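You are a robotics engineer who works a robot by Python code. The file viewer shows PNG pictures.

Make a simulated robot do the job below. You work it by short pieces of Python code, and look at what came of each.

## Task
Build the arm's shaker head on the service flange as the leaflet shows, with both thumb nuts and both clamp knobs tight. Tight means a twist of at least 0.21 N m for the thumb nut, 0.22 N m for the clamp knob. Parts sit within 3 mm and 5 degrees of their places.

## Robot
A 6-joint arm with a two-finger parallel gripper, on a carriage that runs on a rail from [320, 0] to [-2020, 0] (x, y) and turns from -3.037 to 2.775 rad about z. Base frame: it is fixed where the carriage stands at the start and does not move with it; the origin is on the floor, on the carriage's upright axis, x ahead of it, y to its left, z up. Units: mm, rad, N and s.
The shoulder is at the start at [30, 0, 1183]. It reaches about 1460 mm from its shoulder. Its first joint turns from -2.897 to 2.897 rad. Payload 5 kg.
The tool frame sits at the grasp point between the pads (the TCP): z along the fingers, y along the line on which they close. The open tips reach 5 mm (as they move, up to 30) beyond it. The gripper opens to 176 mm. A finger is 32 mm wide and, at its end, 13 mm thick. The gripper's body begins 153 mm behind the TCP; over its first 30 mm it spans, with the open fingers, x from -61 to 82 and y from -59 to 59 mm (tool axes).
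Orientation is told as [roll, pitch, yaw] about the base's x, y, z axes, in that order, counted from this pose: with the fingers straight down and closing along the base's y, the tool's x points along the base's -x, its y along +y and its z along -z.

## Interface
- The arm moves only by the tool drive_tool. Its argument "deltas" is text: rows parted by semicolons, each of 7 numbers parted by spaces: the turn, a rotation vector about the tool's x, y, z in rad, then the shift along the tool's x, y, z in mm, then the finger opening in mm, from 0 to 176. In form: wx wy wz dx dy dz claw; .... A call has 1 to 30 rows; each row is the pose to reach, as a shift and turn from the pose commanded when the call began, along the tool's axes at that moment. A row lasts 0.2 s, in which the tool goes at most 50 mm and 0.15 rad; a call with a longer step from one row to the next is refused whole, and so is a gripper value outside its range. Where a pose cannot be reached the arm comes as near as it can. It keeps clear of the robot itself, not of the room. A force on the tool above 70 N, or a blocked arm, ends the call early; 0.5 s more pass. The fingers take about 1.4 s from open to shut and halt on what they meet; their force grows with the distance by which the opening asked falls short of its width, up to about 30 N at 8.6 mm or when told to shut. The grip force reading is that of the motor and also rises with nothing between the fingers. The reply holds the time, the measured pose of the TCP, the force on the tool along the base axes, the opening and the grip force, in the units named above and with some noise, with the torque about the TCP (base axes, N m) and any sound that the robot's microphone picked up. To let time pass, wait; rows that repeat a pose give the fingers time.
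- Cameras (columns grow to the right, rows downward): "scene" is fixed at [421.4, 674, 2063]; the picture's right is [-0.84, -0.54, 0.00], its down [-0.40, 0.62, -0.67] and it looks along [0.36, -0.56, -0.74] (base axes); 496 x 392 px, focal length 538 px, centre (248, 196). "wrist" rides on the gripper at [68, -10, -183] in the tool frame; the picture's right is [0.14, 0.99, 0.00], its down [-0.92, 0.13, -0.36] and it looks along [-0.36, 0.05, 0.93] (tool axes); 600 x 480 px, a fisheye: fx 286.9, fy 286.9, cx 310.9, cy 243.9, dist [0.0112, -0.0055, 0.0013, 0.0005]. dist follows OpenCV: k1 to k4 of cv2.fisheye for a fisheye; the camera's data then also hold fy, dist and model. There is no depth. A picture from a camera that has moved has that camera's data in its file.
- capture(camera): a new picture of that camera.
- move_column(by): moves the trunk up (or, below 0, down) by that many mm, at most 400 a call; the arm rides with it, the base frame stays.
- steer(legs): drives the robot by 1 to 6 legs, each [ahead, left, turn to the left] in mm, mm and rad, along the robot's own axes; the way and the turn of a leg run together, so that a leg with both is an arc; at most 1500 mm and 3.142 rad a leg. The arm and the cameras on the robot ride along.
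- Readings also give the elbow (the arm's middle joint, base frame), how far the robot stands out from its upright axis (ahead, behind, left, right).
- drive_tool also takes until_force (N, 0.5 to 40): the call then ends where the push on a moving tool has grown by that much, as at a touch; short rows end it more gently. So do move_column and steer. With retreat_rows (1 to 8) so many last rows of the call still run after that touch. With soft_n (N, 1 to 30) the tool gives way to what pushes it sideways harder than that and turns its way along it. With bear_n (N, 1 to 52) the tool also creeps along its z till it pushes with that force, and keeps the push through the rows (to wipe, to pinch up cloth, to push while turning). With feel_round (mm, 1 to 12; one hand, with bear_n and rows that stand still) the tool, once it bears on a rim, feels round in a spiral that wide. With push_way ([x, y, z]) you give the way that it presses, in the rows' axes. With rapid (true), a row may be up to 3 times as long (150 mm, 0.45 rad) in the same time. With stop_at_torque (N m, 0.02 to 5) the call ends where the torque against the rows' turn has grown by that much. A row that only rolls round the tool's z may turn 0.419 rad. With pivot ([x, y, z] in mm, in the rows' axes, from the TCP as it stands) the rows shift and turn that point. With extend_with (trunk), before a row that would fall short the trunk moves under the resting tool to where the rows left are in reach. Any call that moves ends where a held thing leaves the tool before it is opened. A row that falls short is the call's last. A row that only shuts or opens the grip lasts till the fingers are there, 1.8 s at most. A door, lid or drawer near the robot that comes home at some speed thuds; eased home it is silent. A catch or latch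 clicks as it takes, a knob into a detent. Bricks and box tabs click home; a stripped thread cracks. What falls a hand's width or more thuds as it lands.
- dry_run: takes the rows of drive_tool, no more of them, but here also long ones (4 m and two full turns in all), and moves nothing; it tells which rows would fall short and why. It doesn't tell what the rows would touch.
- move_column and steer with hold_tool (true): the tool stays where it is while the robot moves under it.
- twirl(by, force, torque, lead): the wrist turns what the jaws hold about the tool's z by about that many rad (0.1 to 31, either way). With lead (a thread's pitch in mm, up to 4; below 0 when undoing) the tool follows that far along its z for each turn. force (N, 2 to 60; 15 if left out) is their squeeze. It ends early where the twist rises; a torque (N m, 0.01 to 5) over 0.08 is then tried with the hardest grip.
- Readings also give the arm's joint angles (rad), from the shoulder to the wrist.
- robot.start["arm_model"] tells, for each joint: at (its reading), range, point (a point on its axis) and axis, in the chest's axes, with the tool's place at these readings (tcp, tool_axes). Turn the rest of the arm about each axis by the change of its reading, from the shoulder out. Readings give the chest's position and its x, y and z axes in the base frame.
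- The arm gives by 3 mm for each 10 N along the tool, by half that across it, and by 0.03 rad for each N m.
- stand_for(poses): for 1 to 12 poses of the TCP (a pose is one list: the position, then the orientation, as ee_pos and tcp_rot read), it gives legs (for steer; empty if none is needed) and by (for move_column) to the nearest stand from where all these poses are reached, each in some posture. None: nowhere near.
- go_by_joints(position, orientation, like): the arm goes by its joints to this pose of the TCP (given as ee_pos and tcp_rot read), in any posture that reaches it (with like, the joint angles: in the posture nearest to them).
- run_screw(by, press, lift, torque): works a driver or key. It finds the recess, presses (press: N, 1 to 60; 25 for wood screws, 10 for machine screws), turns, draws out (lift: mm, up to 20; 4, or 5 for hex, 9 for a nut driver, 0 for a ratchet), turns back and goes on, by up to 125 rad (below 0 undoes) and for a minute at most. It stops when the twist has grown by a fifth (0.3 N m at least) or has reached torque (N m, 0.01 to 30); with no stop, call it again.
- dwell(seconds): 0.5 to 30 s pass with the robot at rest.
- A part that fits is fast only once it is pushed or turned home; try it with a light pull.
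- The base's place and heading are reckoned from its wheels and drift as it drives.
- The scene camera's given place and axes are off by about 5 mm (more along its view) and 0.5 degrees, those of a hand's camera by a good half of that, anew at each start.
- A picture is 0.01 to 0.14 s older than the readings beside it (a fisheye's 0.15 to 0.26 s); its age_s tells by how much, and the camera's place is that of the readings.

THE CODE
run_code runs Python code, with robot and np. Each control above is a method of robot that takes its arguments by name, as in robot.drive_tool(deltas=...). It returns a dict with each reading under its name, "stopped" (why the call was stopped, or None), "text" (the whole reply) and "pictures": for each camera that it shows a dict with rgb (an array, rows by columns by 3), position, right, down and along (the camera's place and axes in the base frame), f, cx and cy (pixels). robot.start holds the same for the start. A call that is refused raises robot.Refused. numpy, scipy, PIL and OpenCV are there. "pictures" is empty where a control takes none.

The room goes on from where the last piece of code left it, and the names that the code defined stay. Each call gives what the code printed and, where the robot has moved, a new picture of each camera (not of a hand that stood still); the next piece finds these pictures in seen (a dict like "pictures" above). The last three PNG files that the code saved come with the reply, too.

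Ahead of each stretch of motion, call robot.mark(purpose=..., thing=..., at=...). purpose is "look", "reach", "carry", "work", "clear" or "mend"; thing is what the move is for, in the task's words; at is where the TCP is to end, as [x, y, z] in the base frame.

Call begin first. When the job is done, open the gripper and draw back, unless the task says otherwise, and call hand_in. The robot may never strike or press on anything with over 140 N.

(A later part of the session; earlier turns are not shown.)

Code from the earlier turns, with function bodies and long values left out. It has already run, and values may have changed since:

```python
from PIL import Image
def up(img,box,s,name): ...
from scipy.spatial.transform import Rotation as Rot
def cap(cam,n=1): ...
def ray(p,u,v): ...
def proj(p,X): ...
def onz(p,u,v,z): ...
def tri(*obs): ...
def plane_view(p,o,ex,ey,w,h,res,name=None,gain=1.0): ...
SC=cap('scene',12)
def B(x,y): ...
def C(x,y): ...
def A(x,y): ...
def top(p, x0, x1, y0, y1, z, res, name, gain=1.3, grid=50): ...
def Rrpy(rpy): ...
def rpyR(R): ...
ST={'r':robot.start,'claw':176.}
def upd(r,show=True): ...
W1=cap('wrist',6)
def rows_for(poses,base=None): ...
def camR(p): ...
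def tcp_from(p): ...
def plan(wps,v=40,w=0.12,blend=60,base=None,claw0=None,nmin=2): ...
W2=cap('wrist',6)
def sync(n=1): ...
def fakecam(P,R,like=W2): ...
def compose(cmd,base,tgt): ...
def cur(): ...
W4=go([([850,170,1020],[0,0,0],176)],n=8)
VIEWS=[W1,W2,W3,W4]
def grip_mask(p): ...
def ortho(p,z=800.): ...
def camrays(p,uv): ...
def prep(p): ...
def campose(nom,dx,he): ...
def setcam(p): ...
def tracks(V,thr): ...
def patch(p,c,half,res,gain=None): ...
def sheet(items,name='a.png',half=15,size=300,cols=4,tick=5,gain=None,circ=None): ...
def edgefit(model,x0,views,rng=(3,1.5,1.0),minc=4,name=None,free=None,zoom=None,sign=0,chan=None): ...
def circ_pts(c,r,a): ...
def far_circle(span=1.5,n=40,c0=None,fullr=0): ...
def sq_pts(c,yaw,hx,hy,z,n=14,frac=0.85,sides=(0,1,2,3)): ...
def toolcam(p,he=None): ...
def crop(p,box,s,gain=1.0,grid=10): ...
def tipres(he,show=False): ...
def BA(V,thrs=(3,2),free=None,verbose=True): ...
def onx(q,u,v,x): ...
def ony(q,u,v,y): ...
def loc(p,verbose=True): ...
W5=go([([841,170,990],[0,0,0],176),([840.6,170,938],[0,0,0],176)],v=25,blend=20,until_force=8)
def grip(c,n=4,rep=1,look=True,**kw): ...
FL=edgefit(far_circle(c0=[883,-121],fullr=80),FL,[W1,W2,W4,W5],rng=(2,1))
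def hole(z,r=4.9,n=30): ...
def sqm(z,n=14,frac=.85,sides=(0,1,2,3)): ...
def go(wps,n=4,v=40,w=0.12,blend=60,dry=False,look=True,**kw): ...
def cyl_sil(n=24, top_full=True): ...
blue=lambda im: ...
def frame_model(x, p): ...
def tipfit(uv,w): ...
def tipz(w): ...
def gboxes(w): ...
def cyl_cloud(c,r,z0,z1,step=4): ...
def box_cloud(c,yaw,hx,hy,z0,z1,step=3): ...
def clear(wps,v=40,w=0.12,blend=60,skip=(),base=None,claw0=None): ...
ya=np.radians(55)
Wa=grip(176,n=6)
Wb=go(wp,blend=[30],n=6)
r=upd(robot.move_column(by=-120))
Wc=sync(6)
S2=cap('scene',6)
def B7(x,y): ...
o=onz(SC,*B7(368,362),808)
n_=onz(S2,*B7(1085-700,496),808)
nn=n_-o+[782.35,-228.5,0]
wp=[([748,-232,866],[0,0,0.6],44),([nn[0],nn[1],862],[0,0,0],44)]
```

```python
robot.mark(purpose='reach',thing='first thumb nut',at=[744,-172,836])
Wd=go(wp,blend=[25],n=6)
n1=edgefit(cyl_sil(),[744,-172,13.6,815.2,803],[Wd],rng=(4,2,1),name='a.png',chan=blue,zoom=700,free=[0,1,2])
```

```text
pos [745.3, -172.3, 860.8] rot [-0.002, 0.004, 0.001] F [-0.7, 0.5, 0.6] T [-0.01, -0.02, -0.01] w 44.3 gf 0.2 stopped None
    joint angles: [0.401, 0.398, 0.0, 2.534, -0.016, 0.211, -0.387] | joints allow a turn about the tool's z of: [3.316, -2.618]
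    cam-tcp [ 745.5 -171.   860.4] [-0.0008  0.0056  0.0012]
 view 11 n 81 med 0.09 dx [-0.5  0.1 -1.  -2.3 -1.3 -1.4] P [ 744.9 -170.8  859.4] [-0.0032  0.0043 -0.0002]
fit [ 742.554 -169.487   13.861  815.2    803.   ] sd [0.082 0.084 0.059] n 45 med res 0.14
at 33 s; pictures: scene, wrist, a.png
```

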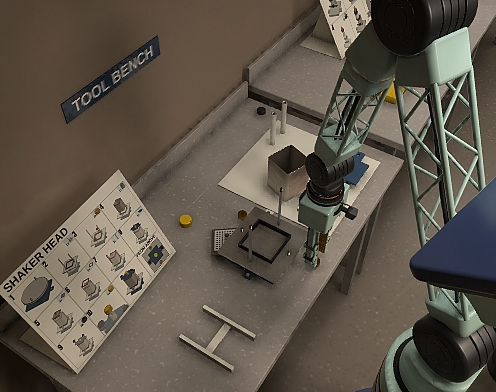

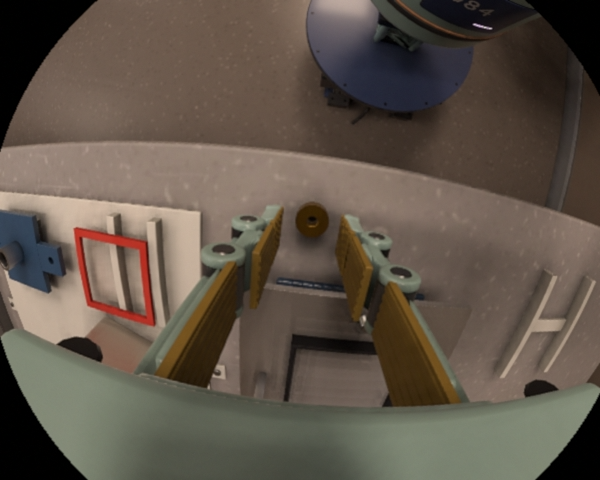

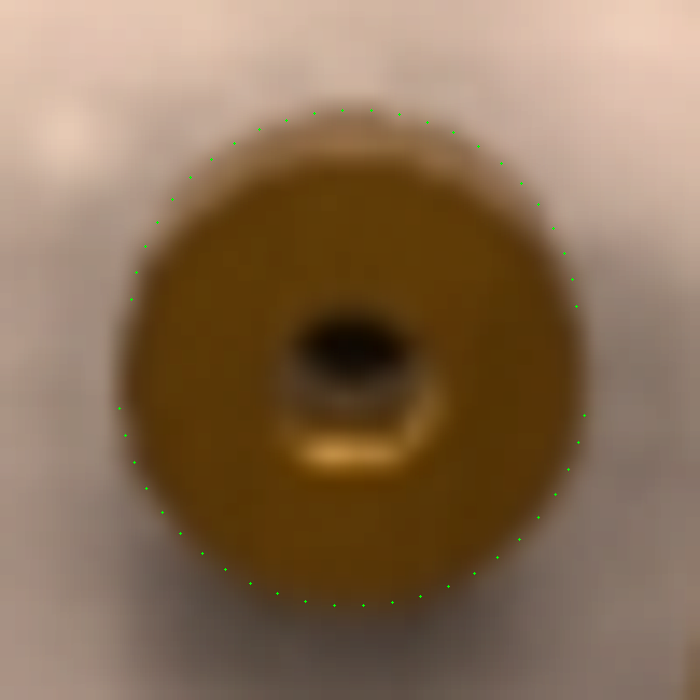

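```python
BA(VIEWS,verbose=2)
FL=edgefit(far_circle(c0=[883,-121],fullr=80),FL,[W1,W2,W4,W5],rng=(2,1))
fr2=edgefit(frame_model,[880.8,-119.5,0,54,857.5,871],[Wa,Wb,Wc],rng=(1.5,1),minc=8,name='b.png')
n1=edgefit(cyl_sil(),[742.5,-169.5,13.6,815.2,803],[Wd],rng=(2,1),chan=blue,free=[0,1,2]); print(Wd['P'])
s2=[804.8,-119.4,868]; s1=[956.8,-119.6,868]
sheet([(Wa,s2),(Wb,s2),(Wc,s2),(Wd,s2),(Wa,s1),(Wb,s1),(Wa,[804.8,-119.4,857.5]),(Wc,[804.8,-119.4,857.5])],half=12,tick=2,size=360,circ=[4])
```

```text
HE [ 1.54  2.5   0.25  3.95 -0.54 -1.17] +- [0.31 0.35 1.17 0.86 0.87 1.18] zt 799.35 +- 1.28
fit [ 881.4   -119.442  849.266   84.179] sd [0.111 0.104 0.219 0.115] n 173 med res 0.21
fit [ 8.80872e+02 -1.20206e+02 -2.00000e-03  5.40980e+01  8.57821e+02
  8.70667e+02] sd [0.106 0.087 0.002 0.111 0.251 0.342] n 124 med res 0.10
fit [ 742.841 -169.851   13.852  815.2    803.   ] sd [0.084 0.084 0.06 ] n 45 med res 0.15
[ 745.16118711 -171.17537403  859.45360284]
at 33 s; pictures: b.png, a.png
```

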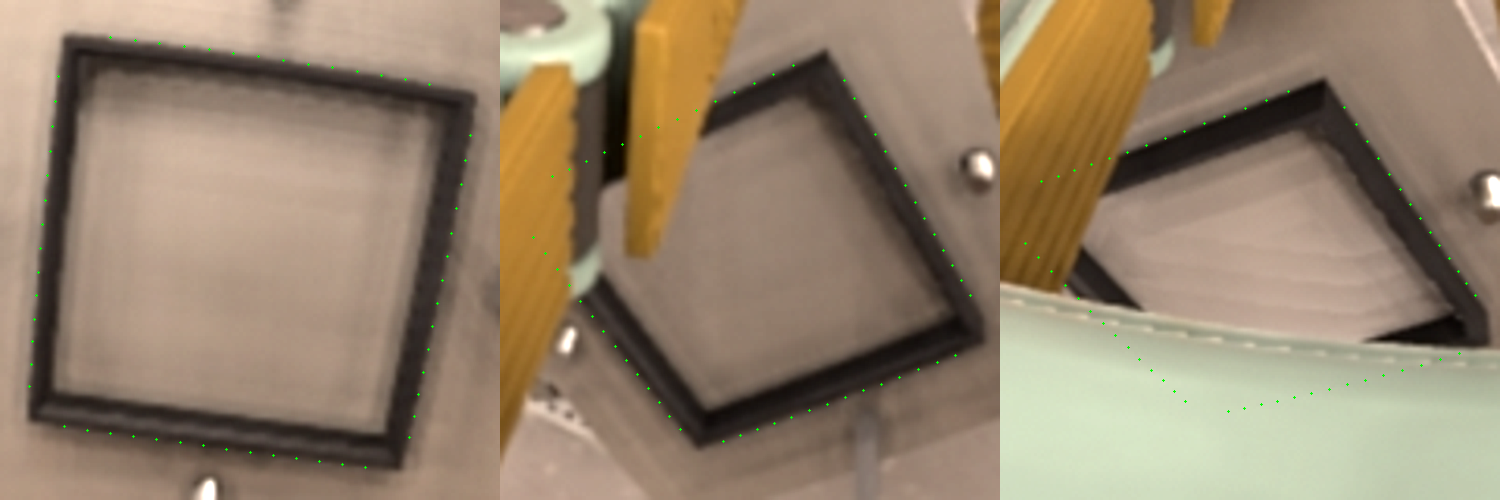

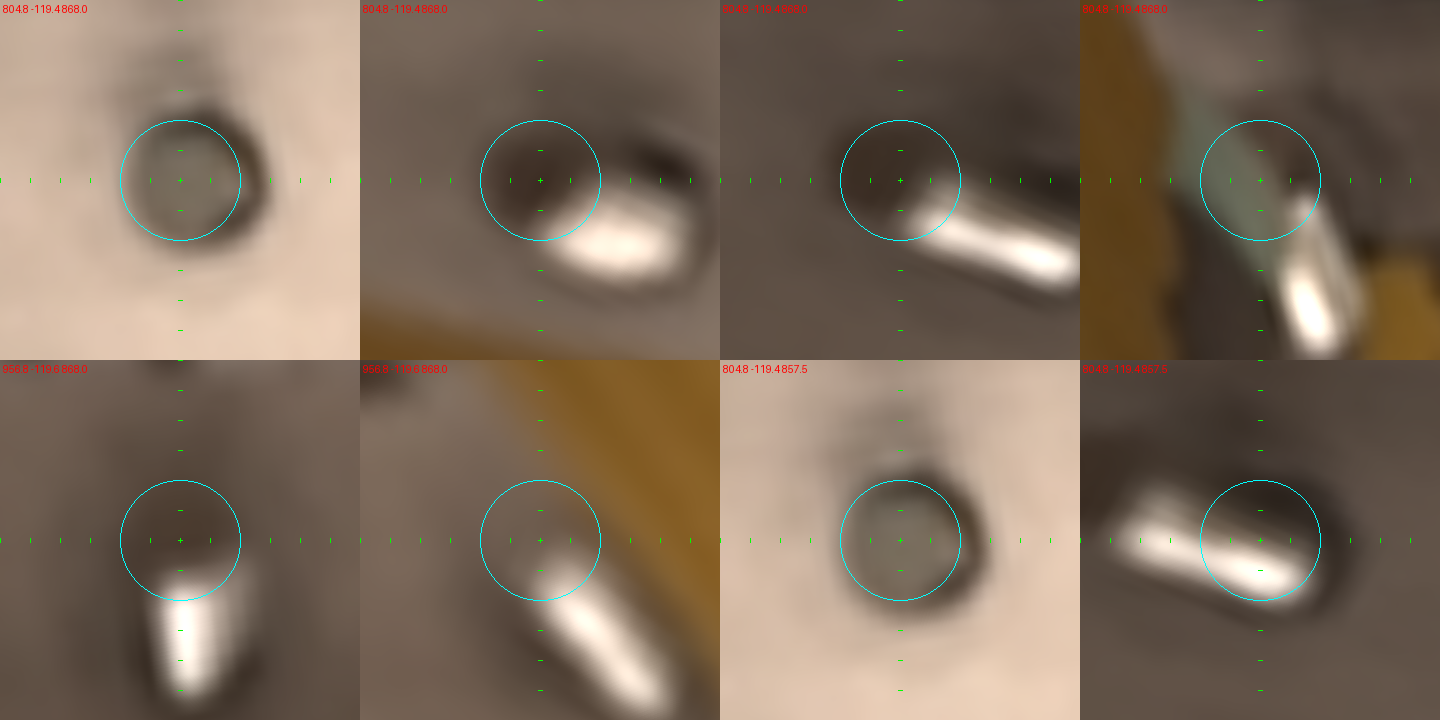

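```python
We=go([([741.9,-170.9,836.8],[0,0,0],40)],v=12,n=4)
e=edgefit(cyl_sil(),[742.8,-169.85,13.85,815.2,803],[We],rng=(2,1),chan=blue,free=[0,1])
off=e[:2]-We['P'][:2]; print('nut - tcp',off)
assert np.abs(off).max()<2.5
Wf=grip(21,rep=2); loc(Wf)
crop(Wf,(270,185,350,275),12,1.6).save('a.png')
```

```text
pos [741.9, -170.1, 834.1] rot [0.003, -0.001, 0.001] F [0.6, 0.2, 0.7] T [0.0, 0.0, -0.01] w 44.3 gf 0.1 stopped None
    joint angles: [0.405, 0.452, 0.0, 2.555, 0.03, 0.134, -0.438] | joints allow a turn about the tool's z of: [3.491, -2.618]
    cam-tcp [ 742.2 -170.   834.7] [ 0.0049 -0.0021  0.0005]
 view 12 n 68 med 0.09 dx [ 0.9  0.  -0.5 -0.4  1.2  0.8] P [ 743.1 -170.   834.2] [ 0.0046 -0.001   0.0012]
fit [ 742.912 -169.827   13.85   815.2    803.   ] sd [0.097 0.088] n 43 med res 0.18
nut - tcp [-0.19719889  0.13418804]
pos [741.9, -170.0, 834.0] rot [0.003, -0.001, 0.001] F [-1.0, 0.6, 0.0] T [-0.02, 0.01, 0.01] w 27.3 gf 17.3 stopped None
    mean force: [0.2, 0.03, 0.04] | joint angles: [0.405, 0.452, 0.0, 2.555, 0.03, 0.134, -0.438] | joints allow a turn about the tool's z of: [3.491, -2.618]
    cam-tcp [ 742.2 -170.   834.7] [ 0.0048 -0.002   0.0004]
 view 13 n 82 med 0.09 dx [ 0.9  0.1 -0.5 -0.5  0.7  0.8] P [ 743.  -169.9  834.2] [ 0.0044 -0.0014  0.0013]
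at 36 s; pictures: scene, wrist, a.png
```

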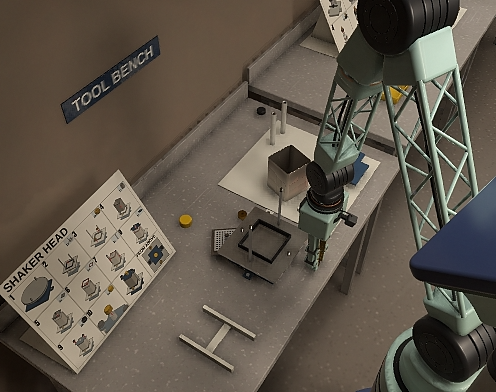

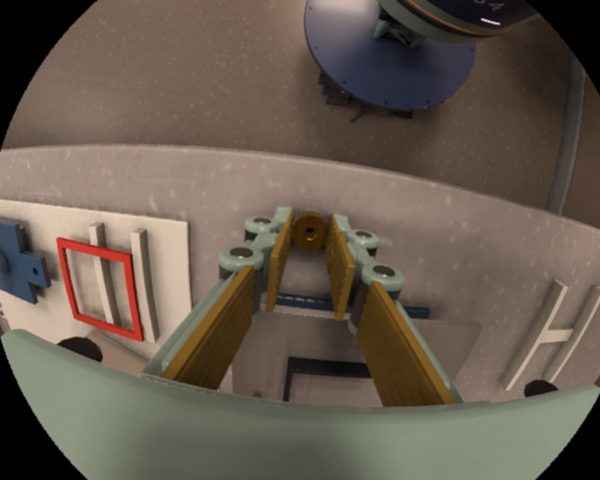

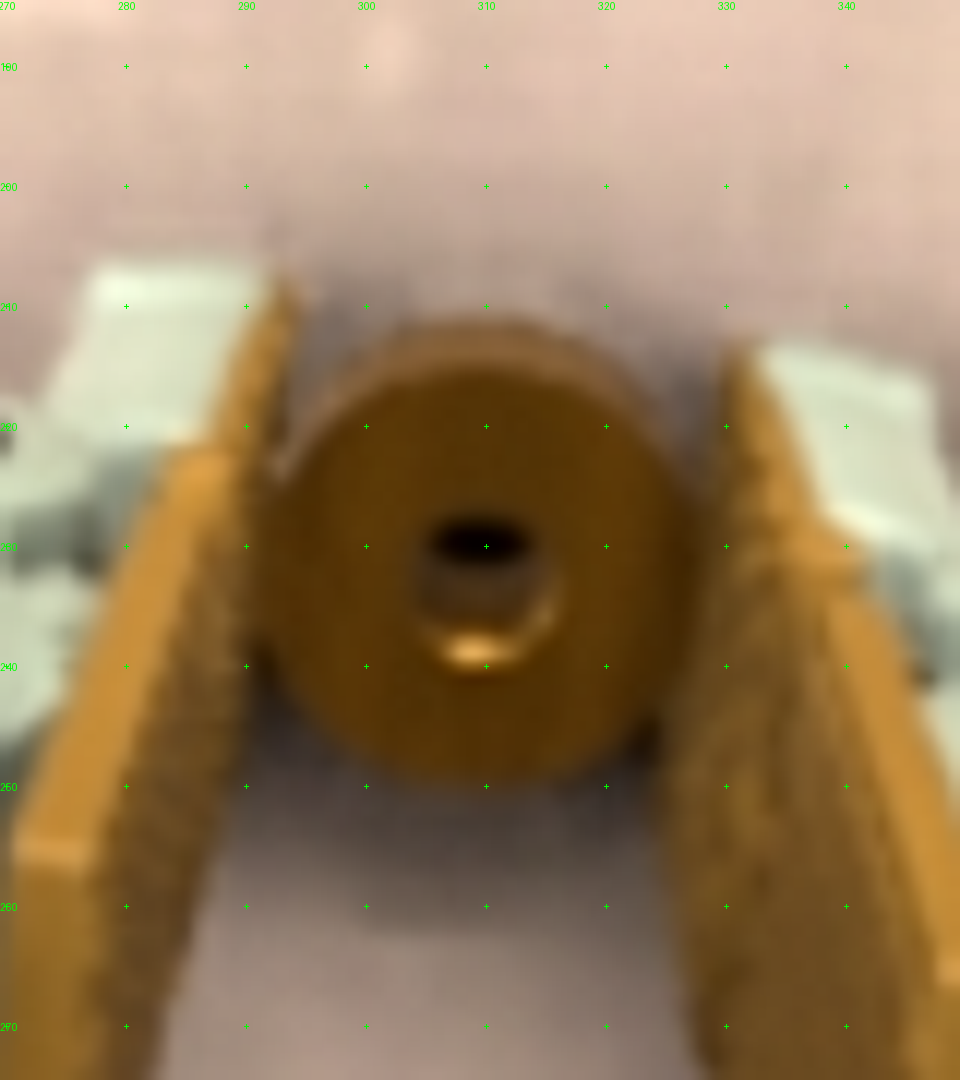

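```python
robot.mark(purpose='carry',thing='first thumb nut onto the near stud',at=[804.9,-119.8,903])
wp=[([742,-170.9,905],[0,0,0.25],21),([785,-135,922],[0,0,1.8],21),([803.9,-120.8,911],[0,0,2.5],21)]
clear(wp,blend=[18,15],w=0.145); go(wp,blend=[18,15],w=0.145,dry=True)
Wg=go(wp,blend=[18,15],w=0.145,n=6)
def held_cyl(p,x0,name=None,free=(0,1),chan=None,arcs=(1.0,1.0),rng=(2,1),minc=3):
    # x0 in the tool frame: x,y,r,z of top,z of bottom ; far top arc and near bottom arc, away from the pads
    q=toolcam(p)
    def m(x,_):
        A_,A2=circ_pts([x[0],x[1],x[3]],x[2],np.pi+np.linspace(-arcs[0],arcs[0],20)); B_,B2=circ_pts([x[0],x[1],x[4]],x[2],np.linspace(-arcs[1],arcs[1],20))
        return np.vstack([A_,B_]),np.vstack([A2,B2])
    x=edgefit(m,x0,[q],rng=rng,name=name,free=list(free),chan=chan,zoom=600,minc=minc)
    print('  bottom in base',np.round(p['P']+p['R']@[x[0],x[1],x[4]],2)); return x
x=held_cyl(Wf,[0,0,13.85,19,31.2],chan=blue)
x=held_cyl(Wg,[0,0,13.85,19,31.2],name='a.png',chan=blue)
```

```text
20 rows {'rodR': (np.float64(50.4), 'row', 11, 'box', 5), 'rodL': (np.float64(44.0), 'row', 19, 'box', 5), 'plate': (np.float64(22.3), 'row', 4, 'box', 3), 'frame': (np.float64(9.8), 'row', 19, 'box', 3)}
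20 every row is in reach
pos [805.2, -120.9, 908.4] rot [0.0, 0.006, 2.498] F [-0.2, 0.1, -0.8] T [-0.05, 0.04, -0.03] w 27.3 gf 17.5 stopped None
    joint angles: [0.253, 0.335, 0.0, 2.424, -0.005, 0.377, -2.749] | joints allow a turn about the tool's z of: [5.76, -0.175]
    cam-tcp [ 806.1 -122.7  908.5] [1.4000e-03 5.4000e-03 2.4982e+00]
 view 14 n 127 med 0.10 dx [-0.3  1.7 -0.4  3.8 -6.5 -1. ] P [ 805.9 -121.   908.1] [-0.0056  0.0083  2.4972]
fit [ 0.16   0.144 13.85  19.    31.2  ] sd [0.09  0.182] n 29 med res 0.23
  bottom in base [ 742.93 -169.63  803.  ]
fit [ 0.29   0.101 13.85  19.    31.2  ] sd [0.071 0.114] n 37 med res 0.13
  bottom in base [ 806.34 -121.31  876.92]
at 40 s; pictures: scene, wrist, a.png
```

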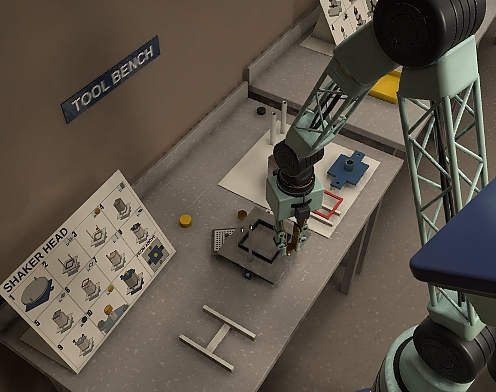

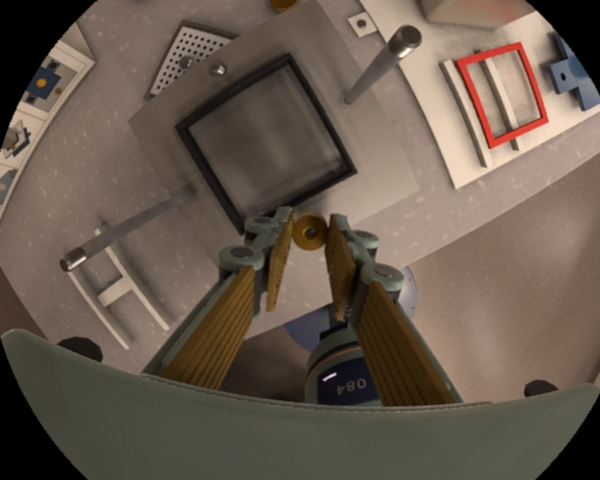

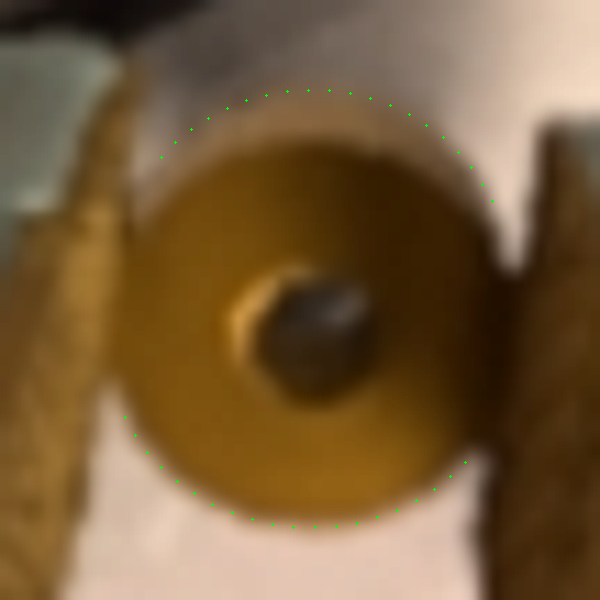

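```python
BA(VIEWS)
fr2=edgefit(frame_model,fr2,[Wa,Wb,Wc,Wg],rng=(1.5,1),minc=8)
x=held_cyl(Wg,[0,0,13.85,19,31.2],chan=blue)
s2=[804.9,-119.8,868.3]; s1=[957,-120.1,868.3]
sheet([(Wa,s2),(Wb,s2),(Wc,s2),(Wg,s1),(Wa,s1),(Wb,s1),(Wg,[957,-120.1,857.5]),(Wa,[804.9,-119.8,857.5])],half=12,tick=2,size=360,circ=[4])
```

```text
HE [ 1.34  2.4   0.23  4.39 -0.15 -1.07] +- [0.27 0.3  1.17 0.77 0.78 1.13] zt 799.39 +- 1.26
 view 0 n 83 med 0.09 dx [-0.6 -0.2 -0.4  0.4  1.5  1.7] P [ 901.9 -477.2 1097.7] [ 0.0013  0.0036 -0.0011]
 view 1 n 247 med 0.08 dx [ 1.1 -0.7 -1.1 -2.5  2.5 -8. ] P [ 920.3 -125.4 1009.2] [-0.0103  0.0017 -0.0011]
 view 2 n 138 med 0.07 dx [-0.6  1.3 -0.7 -4.4  3.8  5.4] P [1022.3  235.6 1012. ] [ 0.0048 -0.466  -0.0011]
 view 3 n 217 med 0.07 dx [-0.6 -0.3  0.1  2.5 -5.7 -0.1] P [ 849.7  170.  1018.9] [ 0.005  -0.0102  0.002 ]
 view 4 n 198 med 0.08 dx [ 1.7 -1.1  1.8  1.2 -0.1  2. ] P [841.1 169.5 937.4] [-0.0007  0.0002  0.0017]
 view 5 n 237 med 0.07 dx [ 0.4 -0.5  1.1  0.4 -1.8  0.4] P [ 882.4 -118.5  993.7] [-0.0017 -0.0011  0.0007]
 view 6 n 235 med 0.07 dx [-0.9  0.5  0.7 -1.1 -1.2 -0.4] P [ 881.2 -120.1  966. ] [-0.0025 -0.0007  0.0011]
 view 7 n 228 med 0.08 dx [-0.2  0.2  0.6 -0.5 -1.2  1.2] P [ 881.5 -119.9  965.3] [-0.0024 -0.0022  0.001 ]
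 view 8 n 239 med 0.07 dx [-0.6 -0.2  0.4  0.2  1.4  1.4] P [ 881.1 -120.3  965. ] [-0.0017 -0.0008  0.0012]
 view 9 n 85 med 0.09 dx [ 0.5 -0.6 -0.2  3.7 -0.9  1.5] P [ 782.4 -228.3  983.4] [-0.0019 -0.005   0.9581]
 view 10 n 40 med 0.07 dx [-1.1  0.9 -0.3 -0.5  1.5 -1.6] P [ 783.  -228.6  863.7] [-2.500e-03 -3.000e-04  9.644e-01]
 view 11 n 83 med 0.08 dx [-0.5 -0.3 -0.9 -1.4 -1.7 -1.3] P [ 745.  -171.2  859.5] [-0.0023  0.0039 -0.0001]
 view 12 n 76 med 0.08 dx [ 0.8 -0.1 -0.4  0.2  0.9  0.7] P [ 743.  -170.   834.3] [ 0.0051 -0.0012  0.0012]
 view 13 n 82 med 0.08 dx [ 0.7  0.  -0.4  0.   0.3  0.8] P [ 742.9 -170.   834.3] [ 0.0048 -0.0017  0.0012]
 view 14 n 127 med 0.10 dx [-0.3  1.2 -0.3  3.7 -5.9 -1. ] P [ 805.9 -121.5  908.2] [-0.0051  0.0079  2.4972]
fit [ 8.80529e+02 -1.20739e+02 -2.00000e-03  5.39250e+01  8.58182e+02
  8.71297e+02] sd [0.083 0.072 0.001 0.094 0.212 0.319] n 175 med res 0.12
fit [ 0.18  -0.076 13.85  19.    31.2  ] sd [0.071 0.117] n 37 med res 0.15
  bottom in base [ 806.36 -121.57  877.01]
at 40 s; pictures: a.png
```

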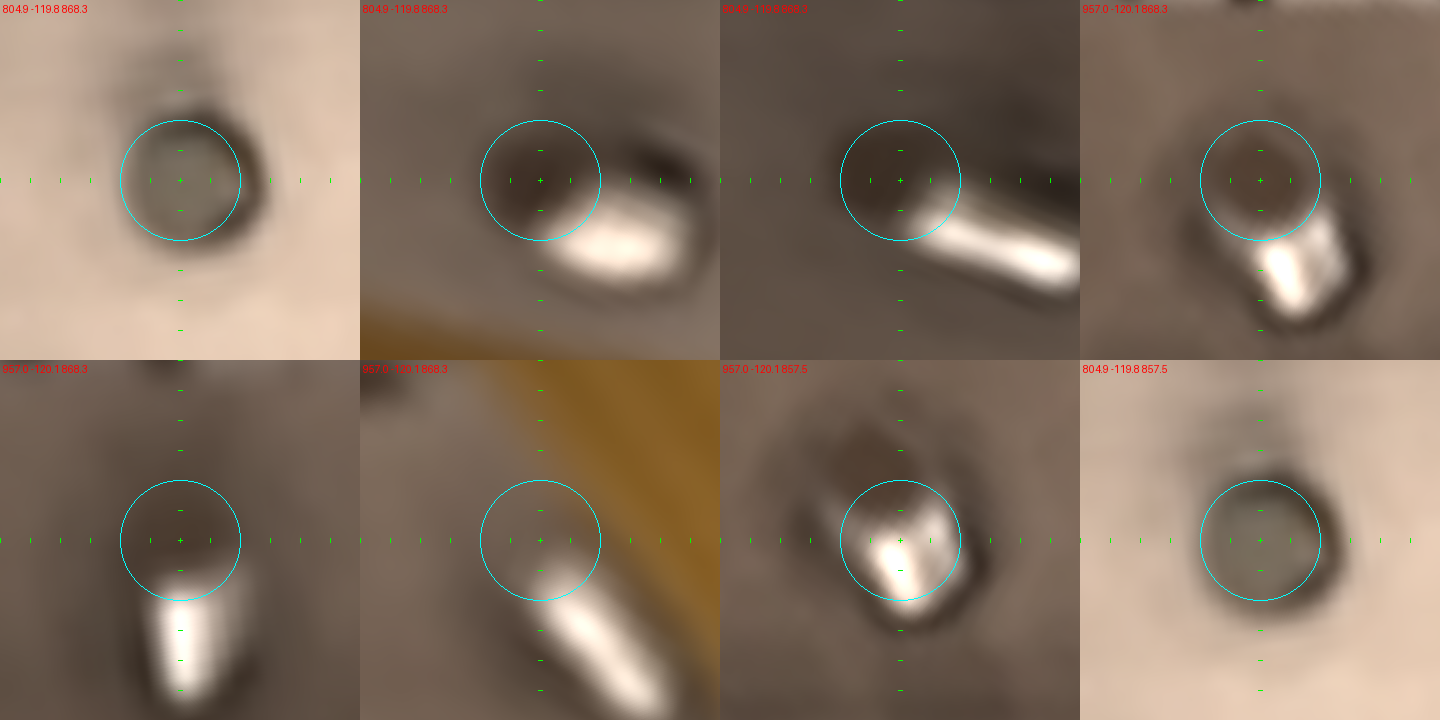

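```python
Wh=go([([802.45,-119.35,909],[0,0,2.5],21),([802.45,-119.35,902.5],[0,0,2.5],21)],v=1.5,blend=1,until_force=3,n=6)
x=held_cyl(Wh,[0,0,13.85,19,31.2],name='a.png',chan=blue)
```

```text
pos [802.6, -120.3, 900.2] rot [0.001, 0.006, 2.496] F [0.2, 0.1, -0.6] T [-0.01, 0.01, -0.01] w 27.3 gf 17.7 stopped stopped in row 9: the force on the tool changed by as much as was asked; the commanded pose now lies on the row's line, as far along as the tool got
    joint angles: [0.251, 0.347, 0.0, 2.436, -0.009, 0.356, -2.742] | joints allow a turn about the tool's z of: [5.76, -0.175]
    cam-tcp [ 803.6 -121.7  900. ] [2.4000e-03 5.3000e-03 2.4992e+00]
    cmd now [ 802.4 -119.4  902.5]
 view 15 n 128 med 0.10 dx [-0.   1.8  0.5 -0.   1.  -1.5] P [ 803.6 -119.9  900.5] [0.003  0.0045 2.4977]
fit [ 0.225 -0.06  13.85  19.    31.2  ] sd [0.072 0.133] n 34 med res 0.12
  bottom in base [ 803.83 -120.12  869.3 ]
at 43 s; pictures: scene, wrist, a.png
```

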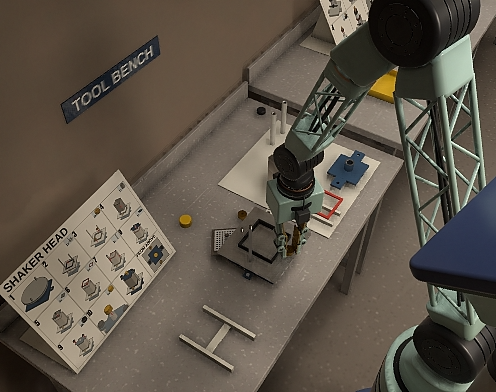

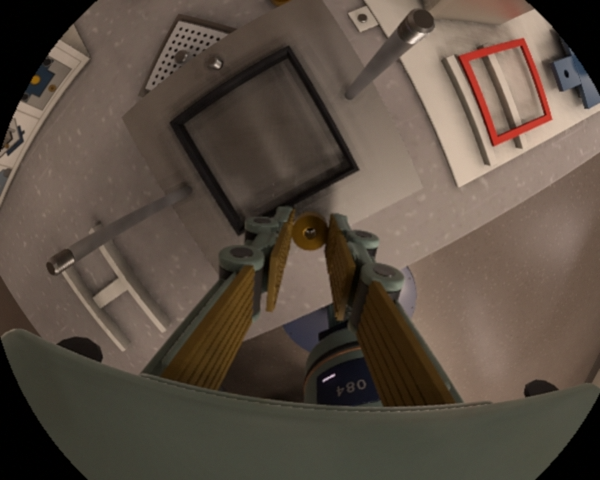

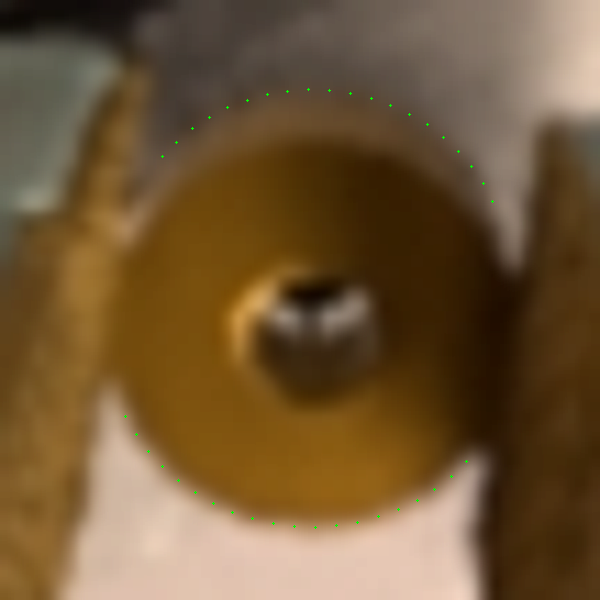

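```python
Wi=go([([803.3,-119.35,900.3],[0,0,2.5],21)],v=1.5,nmin=2,n=6) if False else go([([803.3,-119.35,900.3],[0,0,2.5],21)],v=1.2,n=6)
x=held_cyl(Wi,[0,0,13.85,19,31.2],name='a.png',chan=blue)
```

```text
pos [803.2, -117.5, 900.5] rot [-0.001, 0.008, 2.497] F [-0.3, 0.2, 5.2] T [0.08, -0.11, -0.02] w 27.3 gf 17.3 stopped None
    joint angles: [0.251, 0.347, 0.0, 2.438, -0.003, 0.349, -2.749] | joints allow a turn about the tool's z of: [5.76, -0.175]
    cam-tcp [ 803.7 -120.3  900.6] [-1.8000e-03  9.0000e-03  2.4987e+00]
 view 16 n 135 med 0.10 dx [ 0.4  0.8 -0.2 -0.4  2.5 -0.3] P [ 804.1 -119.5  900.3] [0.     0.0072 2.4984]
fit [ 2.260e-01 -1.600e-02  1.385e+01  1.900e+01  3.120e+01] sd [0.083 0.134] n 33 med res 0.19
  bottom in base [ 804.51 -119.76  869.14]
at 44 s; pictures: scene, wrist, a.png
```

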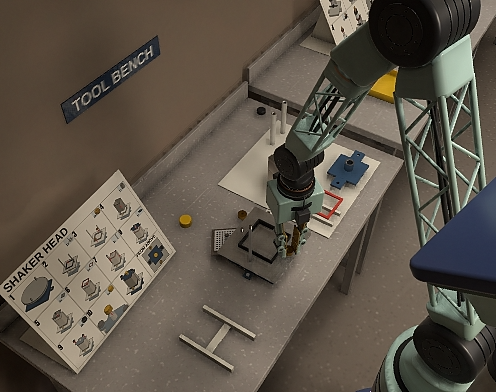

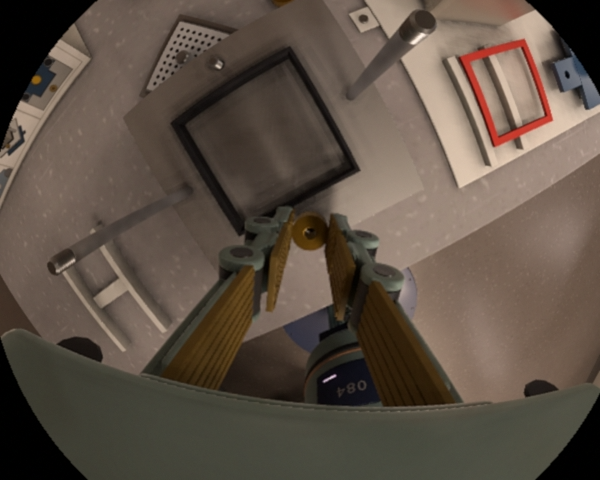

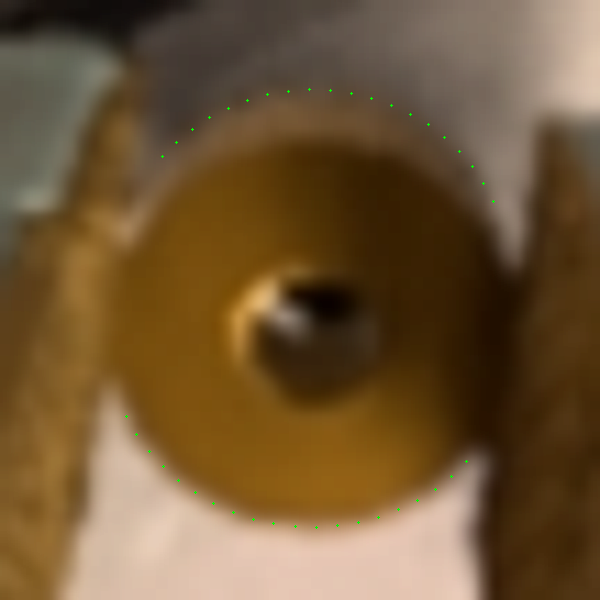

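```python
robot.mark(purpose='work',thing='screw the first thumb nut down',at=[804.9,-120.1,901])
Wj=go([([803.6,-119.6,903.2],[0,0,2.5],21)],v=3,n=1,look=False)
Wj=grip(34,n=8); loc(Wj)
def nutfit(p,c,ztop,name=None,h=12.2,r=13.85,rng=(2,1),chan=blue,fixxy=True):
    # nut on its stud: only the height is free
    R=p['R']; a0=np.arctan2(-R[1,0],-R[0,0])
    def m(x,_):
        A_,A2=circ_pts([x[0],x[1],x[3]],x[2],a0+np.linspace(-1,1,24)); B_,B2=circ_pts([x[0],x[1],x[3]-h],x[2],a0+np.pi+np.linspace(-1,1,24))
        return np.vstack([A_,B_]),np.vstack([A2,B2])
    return edgefit(m,[c[0],c[1],r,ztop],[p],rng=rng,name=name,free=[3] if fixxy else [0,1,3],chan=chan,zoom=600,minc=3)
SN=[804.9,-120.1]
x=nutfit(Wi,SN,881); x=nutfit(Wj,SN,878,'a.png',rng=(3,2,1))
Image.fromarray(np.hstack([np.array(crop(p,(275,195,345,265),9,1.6)) for p in (Wi,Wj)])).save('b.png')
```

```text
pos [804.3, -118.3, 902.5] rot [0.003, 0.006, 2.495] F [-0.9, 0.5, 0.5] T [0.02, 0.11, 0.02] w 27.3 gf 17.8 stopped None
    joint angles: [0.25, 0.346, 0.0, 2.433, -0.01, 0.36, -2.738] | joints allow a turn about the tool's z of: [5.76, -0.175]
    cam-tcp [ 803.5 -118.9  901.3] [2.1000e-03 4.1000e-03 2.4984e+00]
pos [804.4, -118.3, 902.5] rot [0.003, 0.004, 2.495] F [0.2, 1.5, -0.6] T [0.01, 0.0, 0.02] w 33.7 gf 0.0 stopped None
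    mean force: [-0.24, -0.12, -0.26] | joint angles: [0.25, 0.347, 0.0, 2.431, -0.009, 0.36, -2.74] | joints allow a turn about the tool's z of: [5.76, -0.175]
    cam-tcp [ 803.6 -119.   901.4] [1.9000e-03 3.4000e-03 2.4984e+00]
 view 17 n 131 med 0.08 dx [ 1.3 -1.  -0.2 -1.7  0.6 -0.6] P [ 804.9 -120.   901.2] [0.0036 0.0039 2.4978]
fit [ 804.9  -120.1    13.85  882.81] sd [0.208] n 40 med res 0.16
fit [ 804.9   -120.1     13.85   878.788] sd [0.204] n 42 med res 0.19
at 45 s; pictures: scene, wrist, a.png, b.png
```

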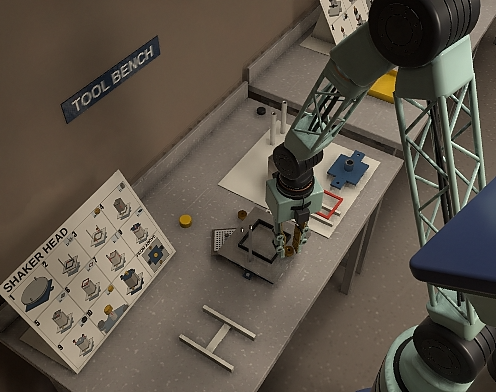

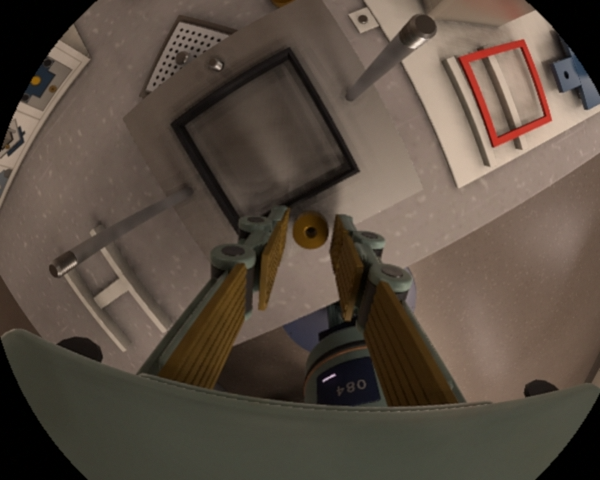

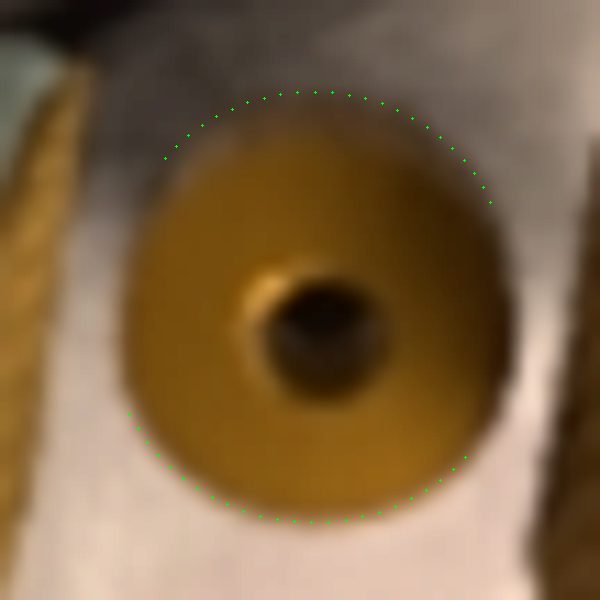

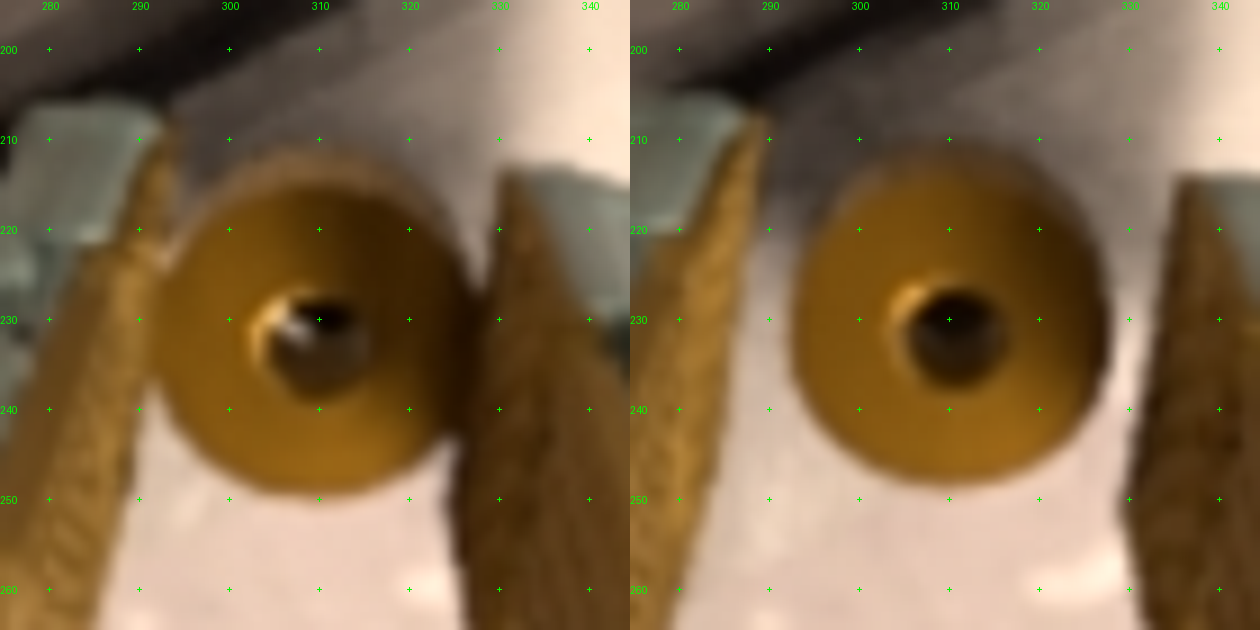

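```python
def after(r,n=8):
    upd(r); p=sync(n); p['width']=r['gripper_width']; loc(p); return p
r=robot.twirl(by=12.5,force=12,lead=0.05); print(r['text'])
Wk=after(r)
x=nutfit(Wk,SN,877,'a.png',rng=(3,2,1))
```

```text
clock: 84.0
ee_pos: [803.3, -119.4, 902.3]
tcp_rot: [-0.001, -0.002, -0.578]
contact_force: [0.0, 0.0, 0.2]
mean force: [-0.01, 0.07, -0.06]
torque: [-0.01, 0.01, 0.02]
gripper_width: 41.1
grasp_force: 0.0
joint angles: [0.251, 0.347, 0.0, 2.429, -0.009, 0.365, 0.333]
elbow: [601.3, -68.0, 1657.5]
trunk travel left (down, up): [-30.0, 320.0]
robot x, y, heading: [317.4, 3.2, -0.003]
stands out: [554.0, 2567.0, 353.0, 247.0]
chest position: [316.5, 0.7, 1063.8]
chest axes: [[1.0, -0.003, 0.0], [0.003, 1.0, 0.0], [0.0, 0.0, 1.0]]
fingers rolled: 12.497
strokes: 5
pos [803.3, -119.4, 902.3] rot [-0.001, -0.002, -0.578] F [0.0, 0.0, 0.2] T [-0.01, 0.01, 0.02] w 41.1 gf 0.0 stopped None
    mean force: [-0.01, 0.07, -0.06] | joint angles: [0.251, 0.347, 0.0, 2.429, -0.009, 0.365, 0.333] | fingers rolled: 12.497 | strokes: 5
    cam-tcp [ 805.2 -120.1  902.8] [-0.0026  0.0006 -0.5786]
 view 18 n 176 med 0.10 dx [-1.1  0.6 -1.  -0.2 -1.7  0.9] P [ 804.1 -119.4  901.9] [-0.0019 -0.0009 -0.5777]
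fit [ 804.9   -120.1     13.85   874.762] sd [0.178] n 47 med res 0.10
at 84 s; pictures: scene, wrist, a.png
```

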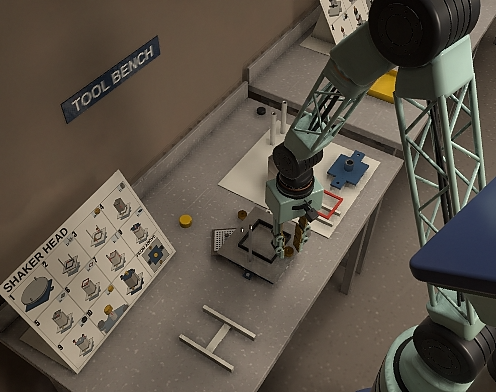

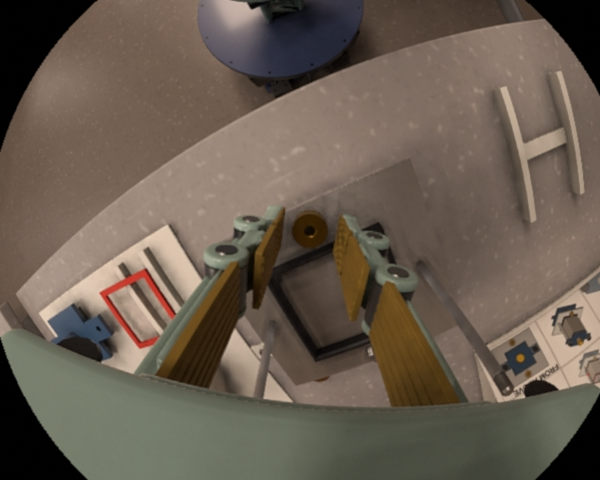

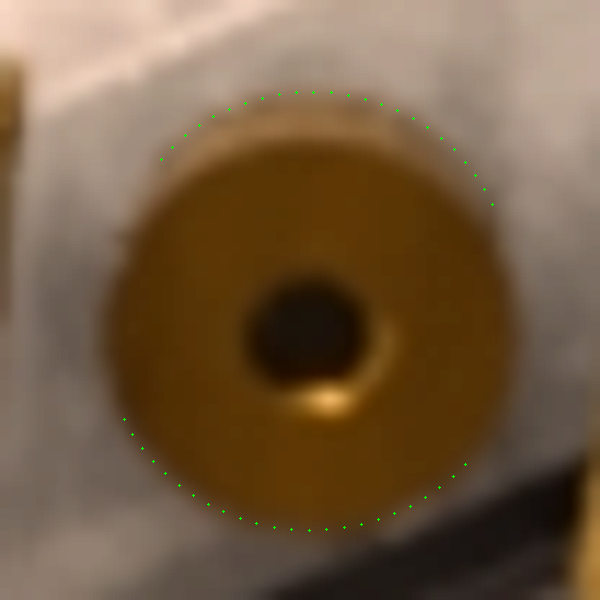

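```python
def rel(d=(0,0,0),w=(0,0,0),claw=None,n=1,**kw):
    c=ST['claw'] if claw is None else claw; d=np.array(d,float); w=np.array(w,float)
    rows='; '.join('%.5f %.5f %.5f %.2f %.2f %.2f %.1f'%(*(w*k/n),*(d*k/n),c) for k in range(1,n+1))
    r=robot.drive_tool(deltas=rows,**kw); P,R=ST['cmd']; ST['cmd']=(P+R@d,R@Rot.from_rotvec(w).as_matrix()); ST['claw']=c; return upd(r)
ST['cmd']=(np.array([803.6,-119.6,903.1]),Rrpy([0,0,-0.578])); ST['yaw']=-0.578; ST['claw']=41
r=rel((0,0,0.9))
r=robot.twirl(by=12.5,force=12,torque=0.32,lead=0.05); print(r['text'])
Wl=after(r)
x=nutfit(Wl,SN,874,'a.png',rng=(3,2,1))
```

```text
pos [802.1, -119.8, 901.2] rot [-0.001, -0.002, -0.578] F [0.7, 0.8, 2.2] T [0.03, -0.08, 0.01] w 41.3 gf 0.0 stopped None
    joint angles: [0.25, 0.347, 0.0, 2.433, -0.009, 0.361, 0.335] | joints allow a turn about the tool's z of: [2.618, -3.316]
clock: 122.5
ee_pos: [803.2, -119.6, 902.5]
tcp_rot: [-0.005, -0.008, -1.801]
contact_force: [-0.1, 0.2, 0.4]
mean force: [-0.07, 0.12, 0.25]
torque: [0.02, 0.02, 0.03]
gripper_width: 0.1
grasp_force: 19.5
joint angles: [0.248, 0.347, 0.0, 2.428, -0.021, 0.372, 1.569]
elbow: [600.0, -62.8, 1658.7]
trunk travel left (down, up): [-30.0, 320.0]
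robot x, y, heading: [317.4, 3.2, -0.003]
stands out: [556.0, 2567.0, 353.0, 247.0]
chest position: [316.5, 0.7, 1063.8]
chest axes: [[1.0, -0.003, 0.0], [0.003, 1.0, 0.0], [0.0, 0.0, 1.0]]
fingers rolled: 7.732
strokes: 4
stopped: the grip shut on nothing
pos [803.2, -119.6, 902.5] rot [-0.005, -0.008, -1.801] F [-0.1, 0.2, 0.4] T [0.02, 0.02, 0.03] w 0.1 gf 19.5 stopped the grip shut on nothing
    mean force: [-0.07, 0.12, 0.25] | joint angles: [0.248, 0.347, 0.0, 2.428, -0.021, 0.372, 1.569] | fingers rolled: 7.732 | strokes: 4
    cam-tcp [ 803.8 -118.9  902.5] [-0.0048 -0.0071 -1.8004]
 view 19 n 120 med 0.11 dx [ 0.6 -0.3 -0.7 -1.7 -1.3  0. ] P [ 804.4 -119.2  901.8] [-0.0032 -0.0085 -1.8004]
fit [ 804.9   -120.1     13.85   873.102] sd [0.39] n 22 med res 0.25
at 123 s; pictures: scene, wrist, a.png
```

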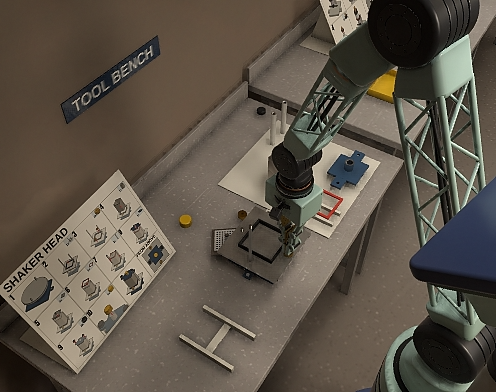

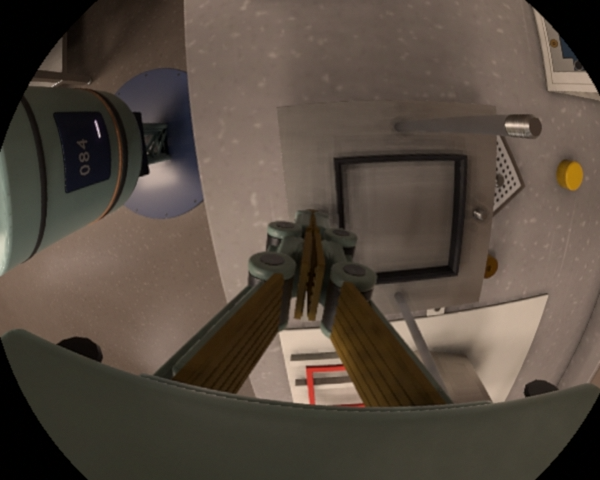

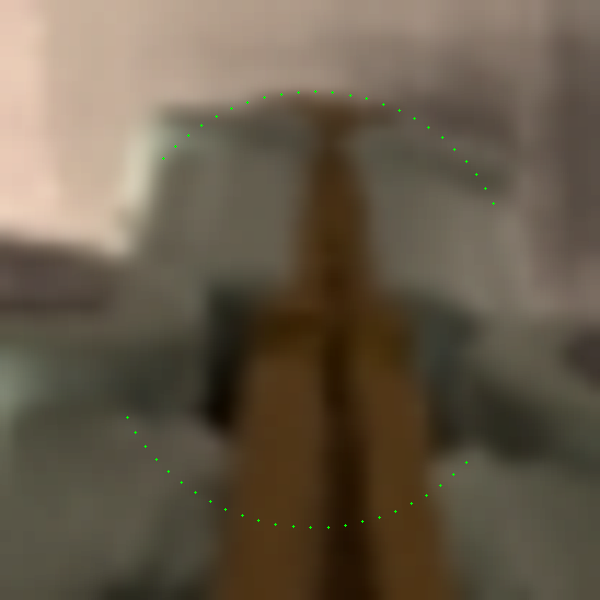

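```python
def rebase(p,yaw=None):
    y=rpyR(p['R'])[2] if yaw is None else yaw
    ST['cmd']=(p['P'].copy(),Rrpy([0,0,y])); ST['yaw']=y
def piv(c,s,yaw,z): return ([c[0]-s*np.cos(yaw),c[1]-s*np.sin(yaw),z],[0,0,yaw])
rebase(Wl,-1.8005); ST['claw']=0
robot.mark(purpose='mend',thing='new, deeper grip on the first thumb nut',at=[796,-125,893])
P0=Wl['P']
rows=rows_for([(P0+[0,0,2.5],Rrpy([0,0,-1.8005]),37)]); r=robot.drive_tool(deltas=rows); ST['cmd']=(P0+[0,0,2.5],Rrpy([0,0,-1.8005])); ST['claw']=37; upd(r)
Wm=go([(*piv(SN,10,0.45,904.5),37)],w=0.145,n=8)
x=nutfit(Wm,SN,874,'a.png',rng=(3,2,1))
print(Wm['P']-ST['cmd'][0])
```

```text
pos [804.3, -118.5, 905.1] rot [-0.005, -0.008, -1.801] F [0.2, 0.1, -0.1] T [0.0, 0.01, 0.03] w 36.6 gf 0.0 stopped None
    joint angles: [0.248, 0.342, 0.0, 2.424, -0.021, 0.379, 1.569] | joints allow a turn about the tool's z of: [1.396, -4.538]
pos [794.3, -125.8, 904.0] rot [-0.003, 0.006, 0.449] F [0.3, 0.3, -0.5] T [0.01, 0.07, 0.01] w 36.6 gf 0.1 stopped None
    joint angles: [0.265, 0.337, 0.0, 2.44, -0.017, 0.367, -0.7] | joints allow a turn about the tool's z of: [3.665, -2.269]
    cam-tcp [ 795.8 -124.7  905.4] [-0.0011  0.007   0.4497]
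 view 20 n 99 med 0.09 dx [ -0.8  -0.7  -0.2  -0.4   0.2 -11.9] P [ 795.  -125.3  905.2] [-0.0014  0.0074  0.4377]
fit [ 804.9   -120.1     13.85   873.227] sd [0.22] n 46 med res 0.22
[-0.86339325 -0.87656797  0.6815664 ]
at 127 s; pictures: scene, wrist, a.png
```

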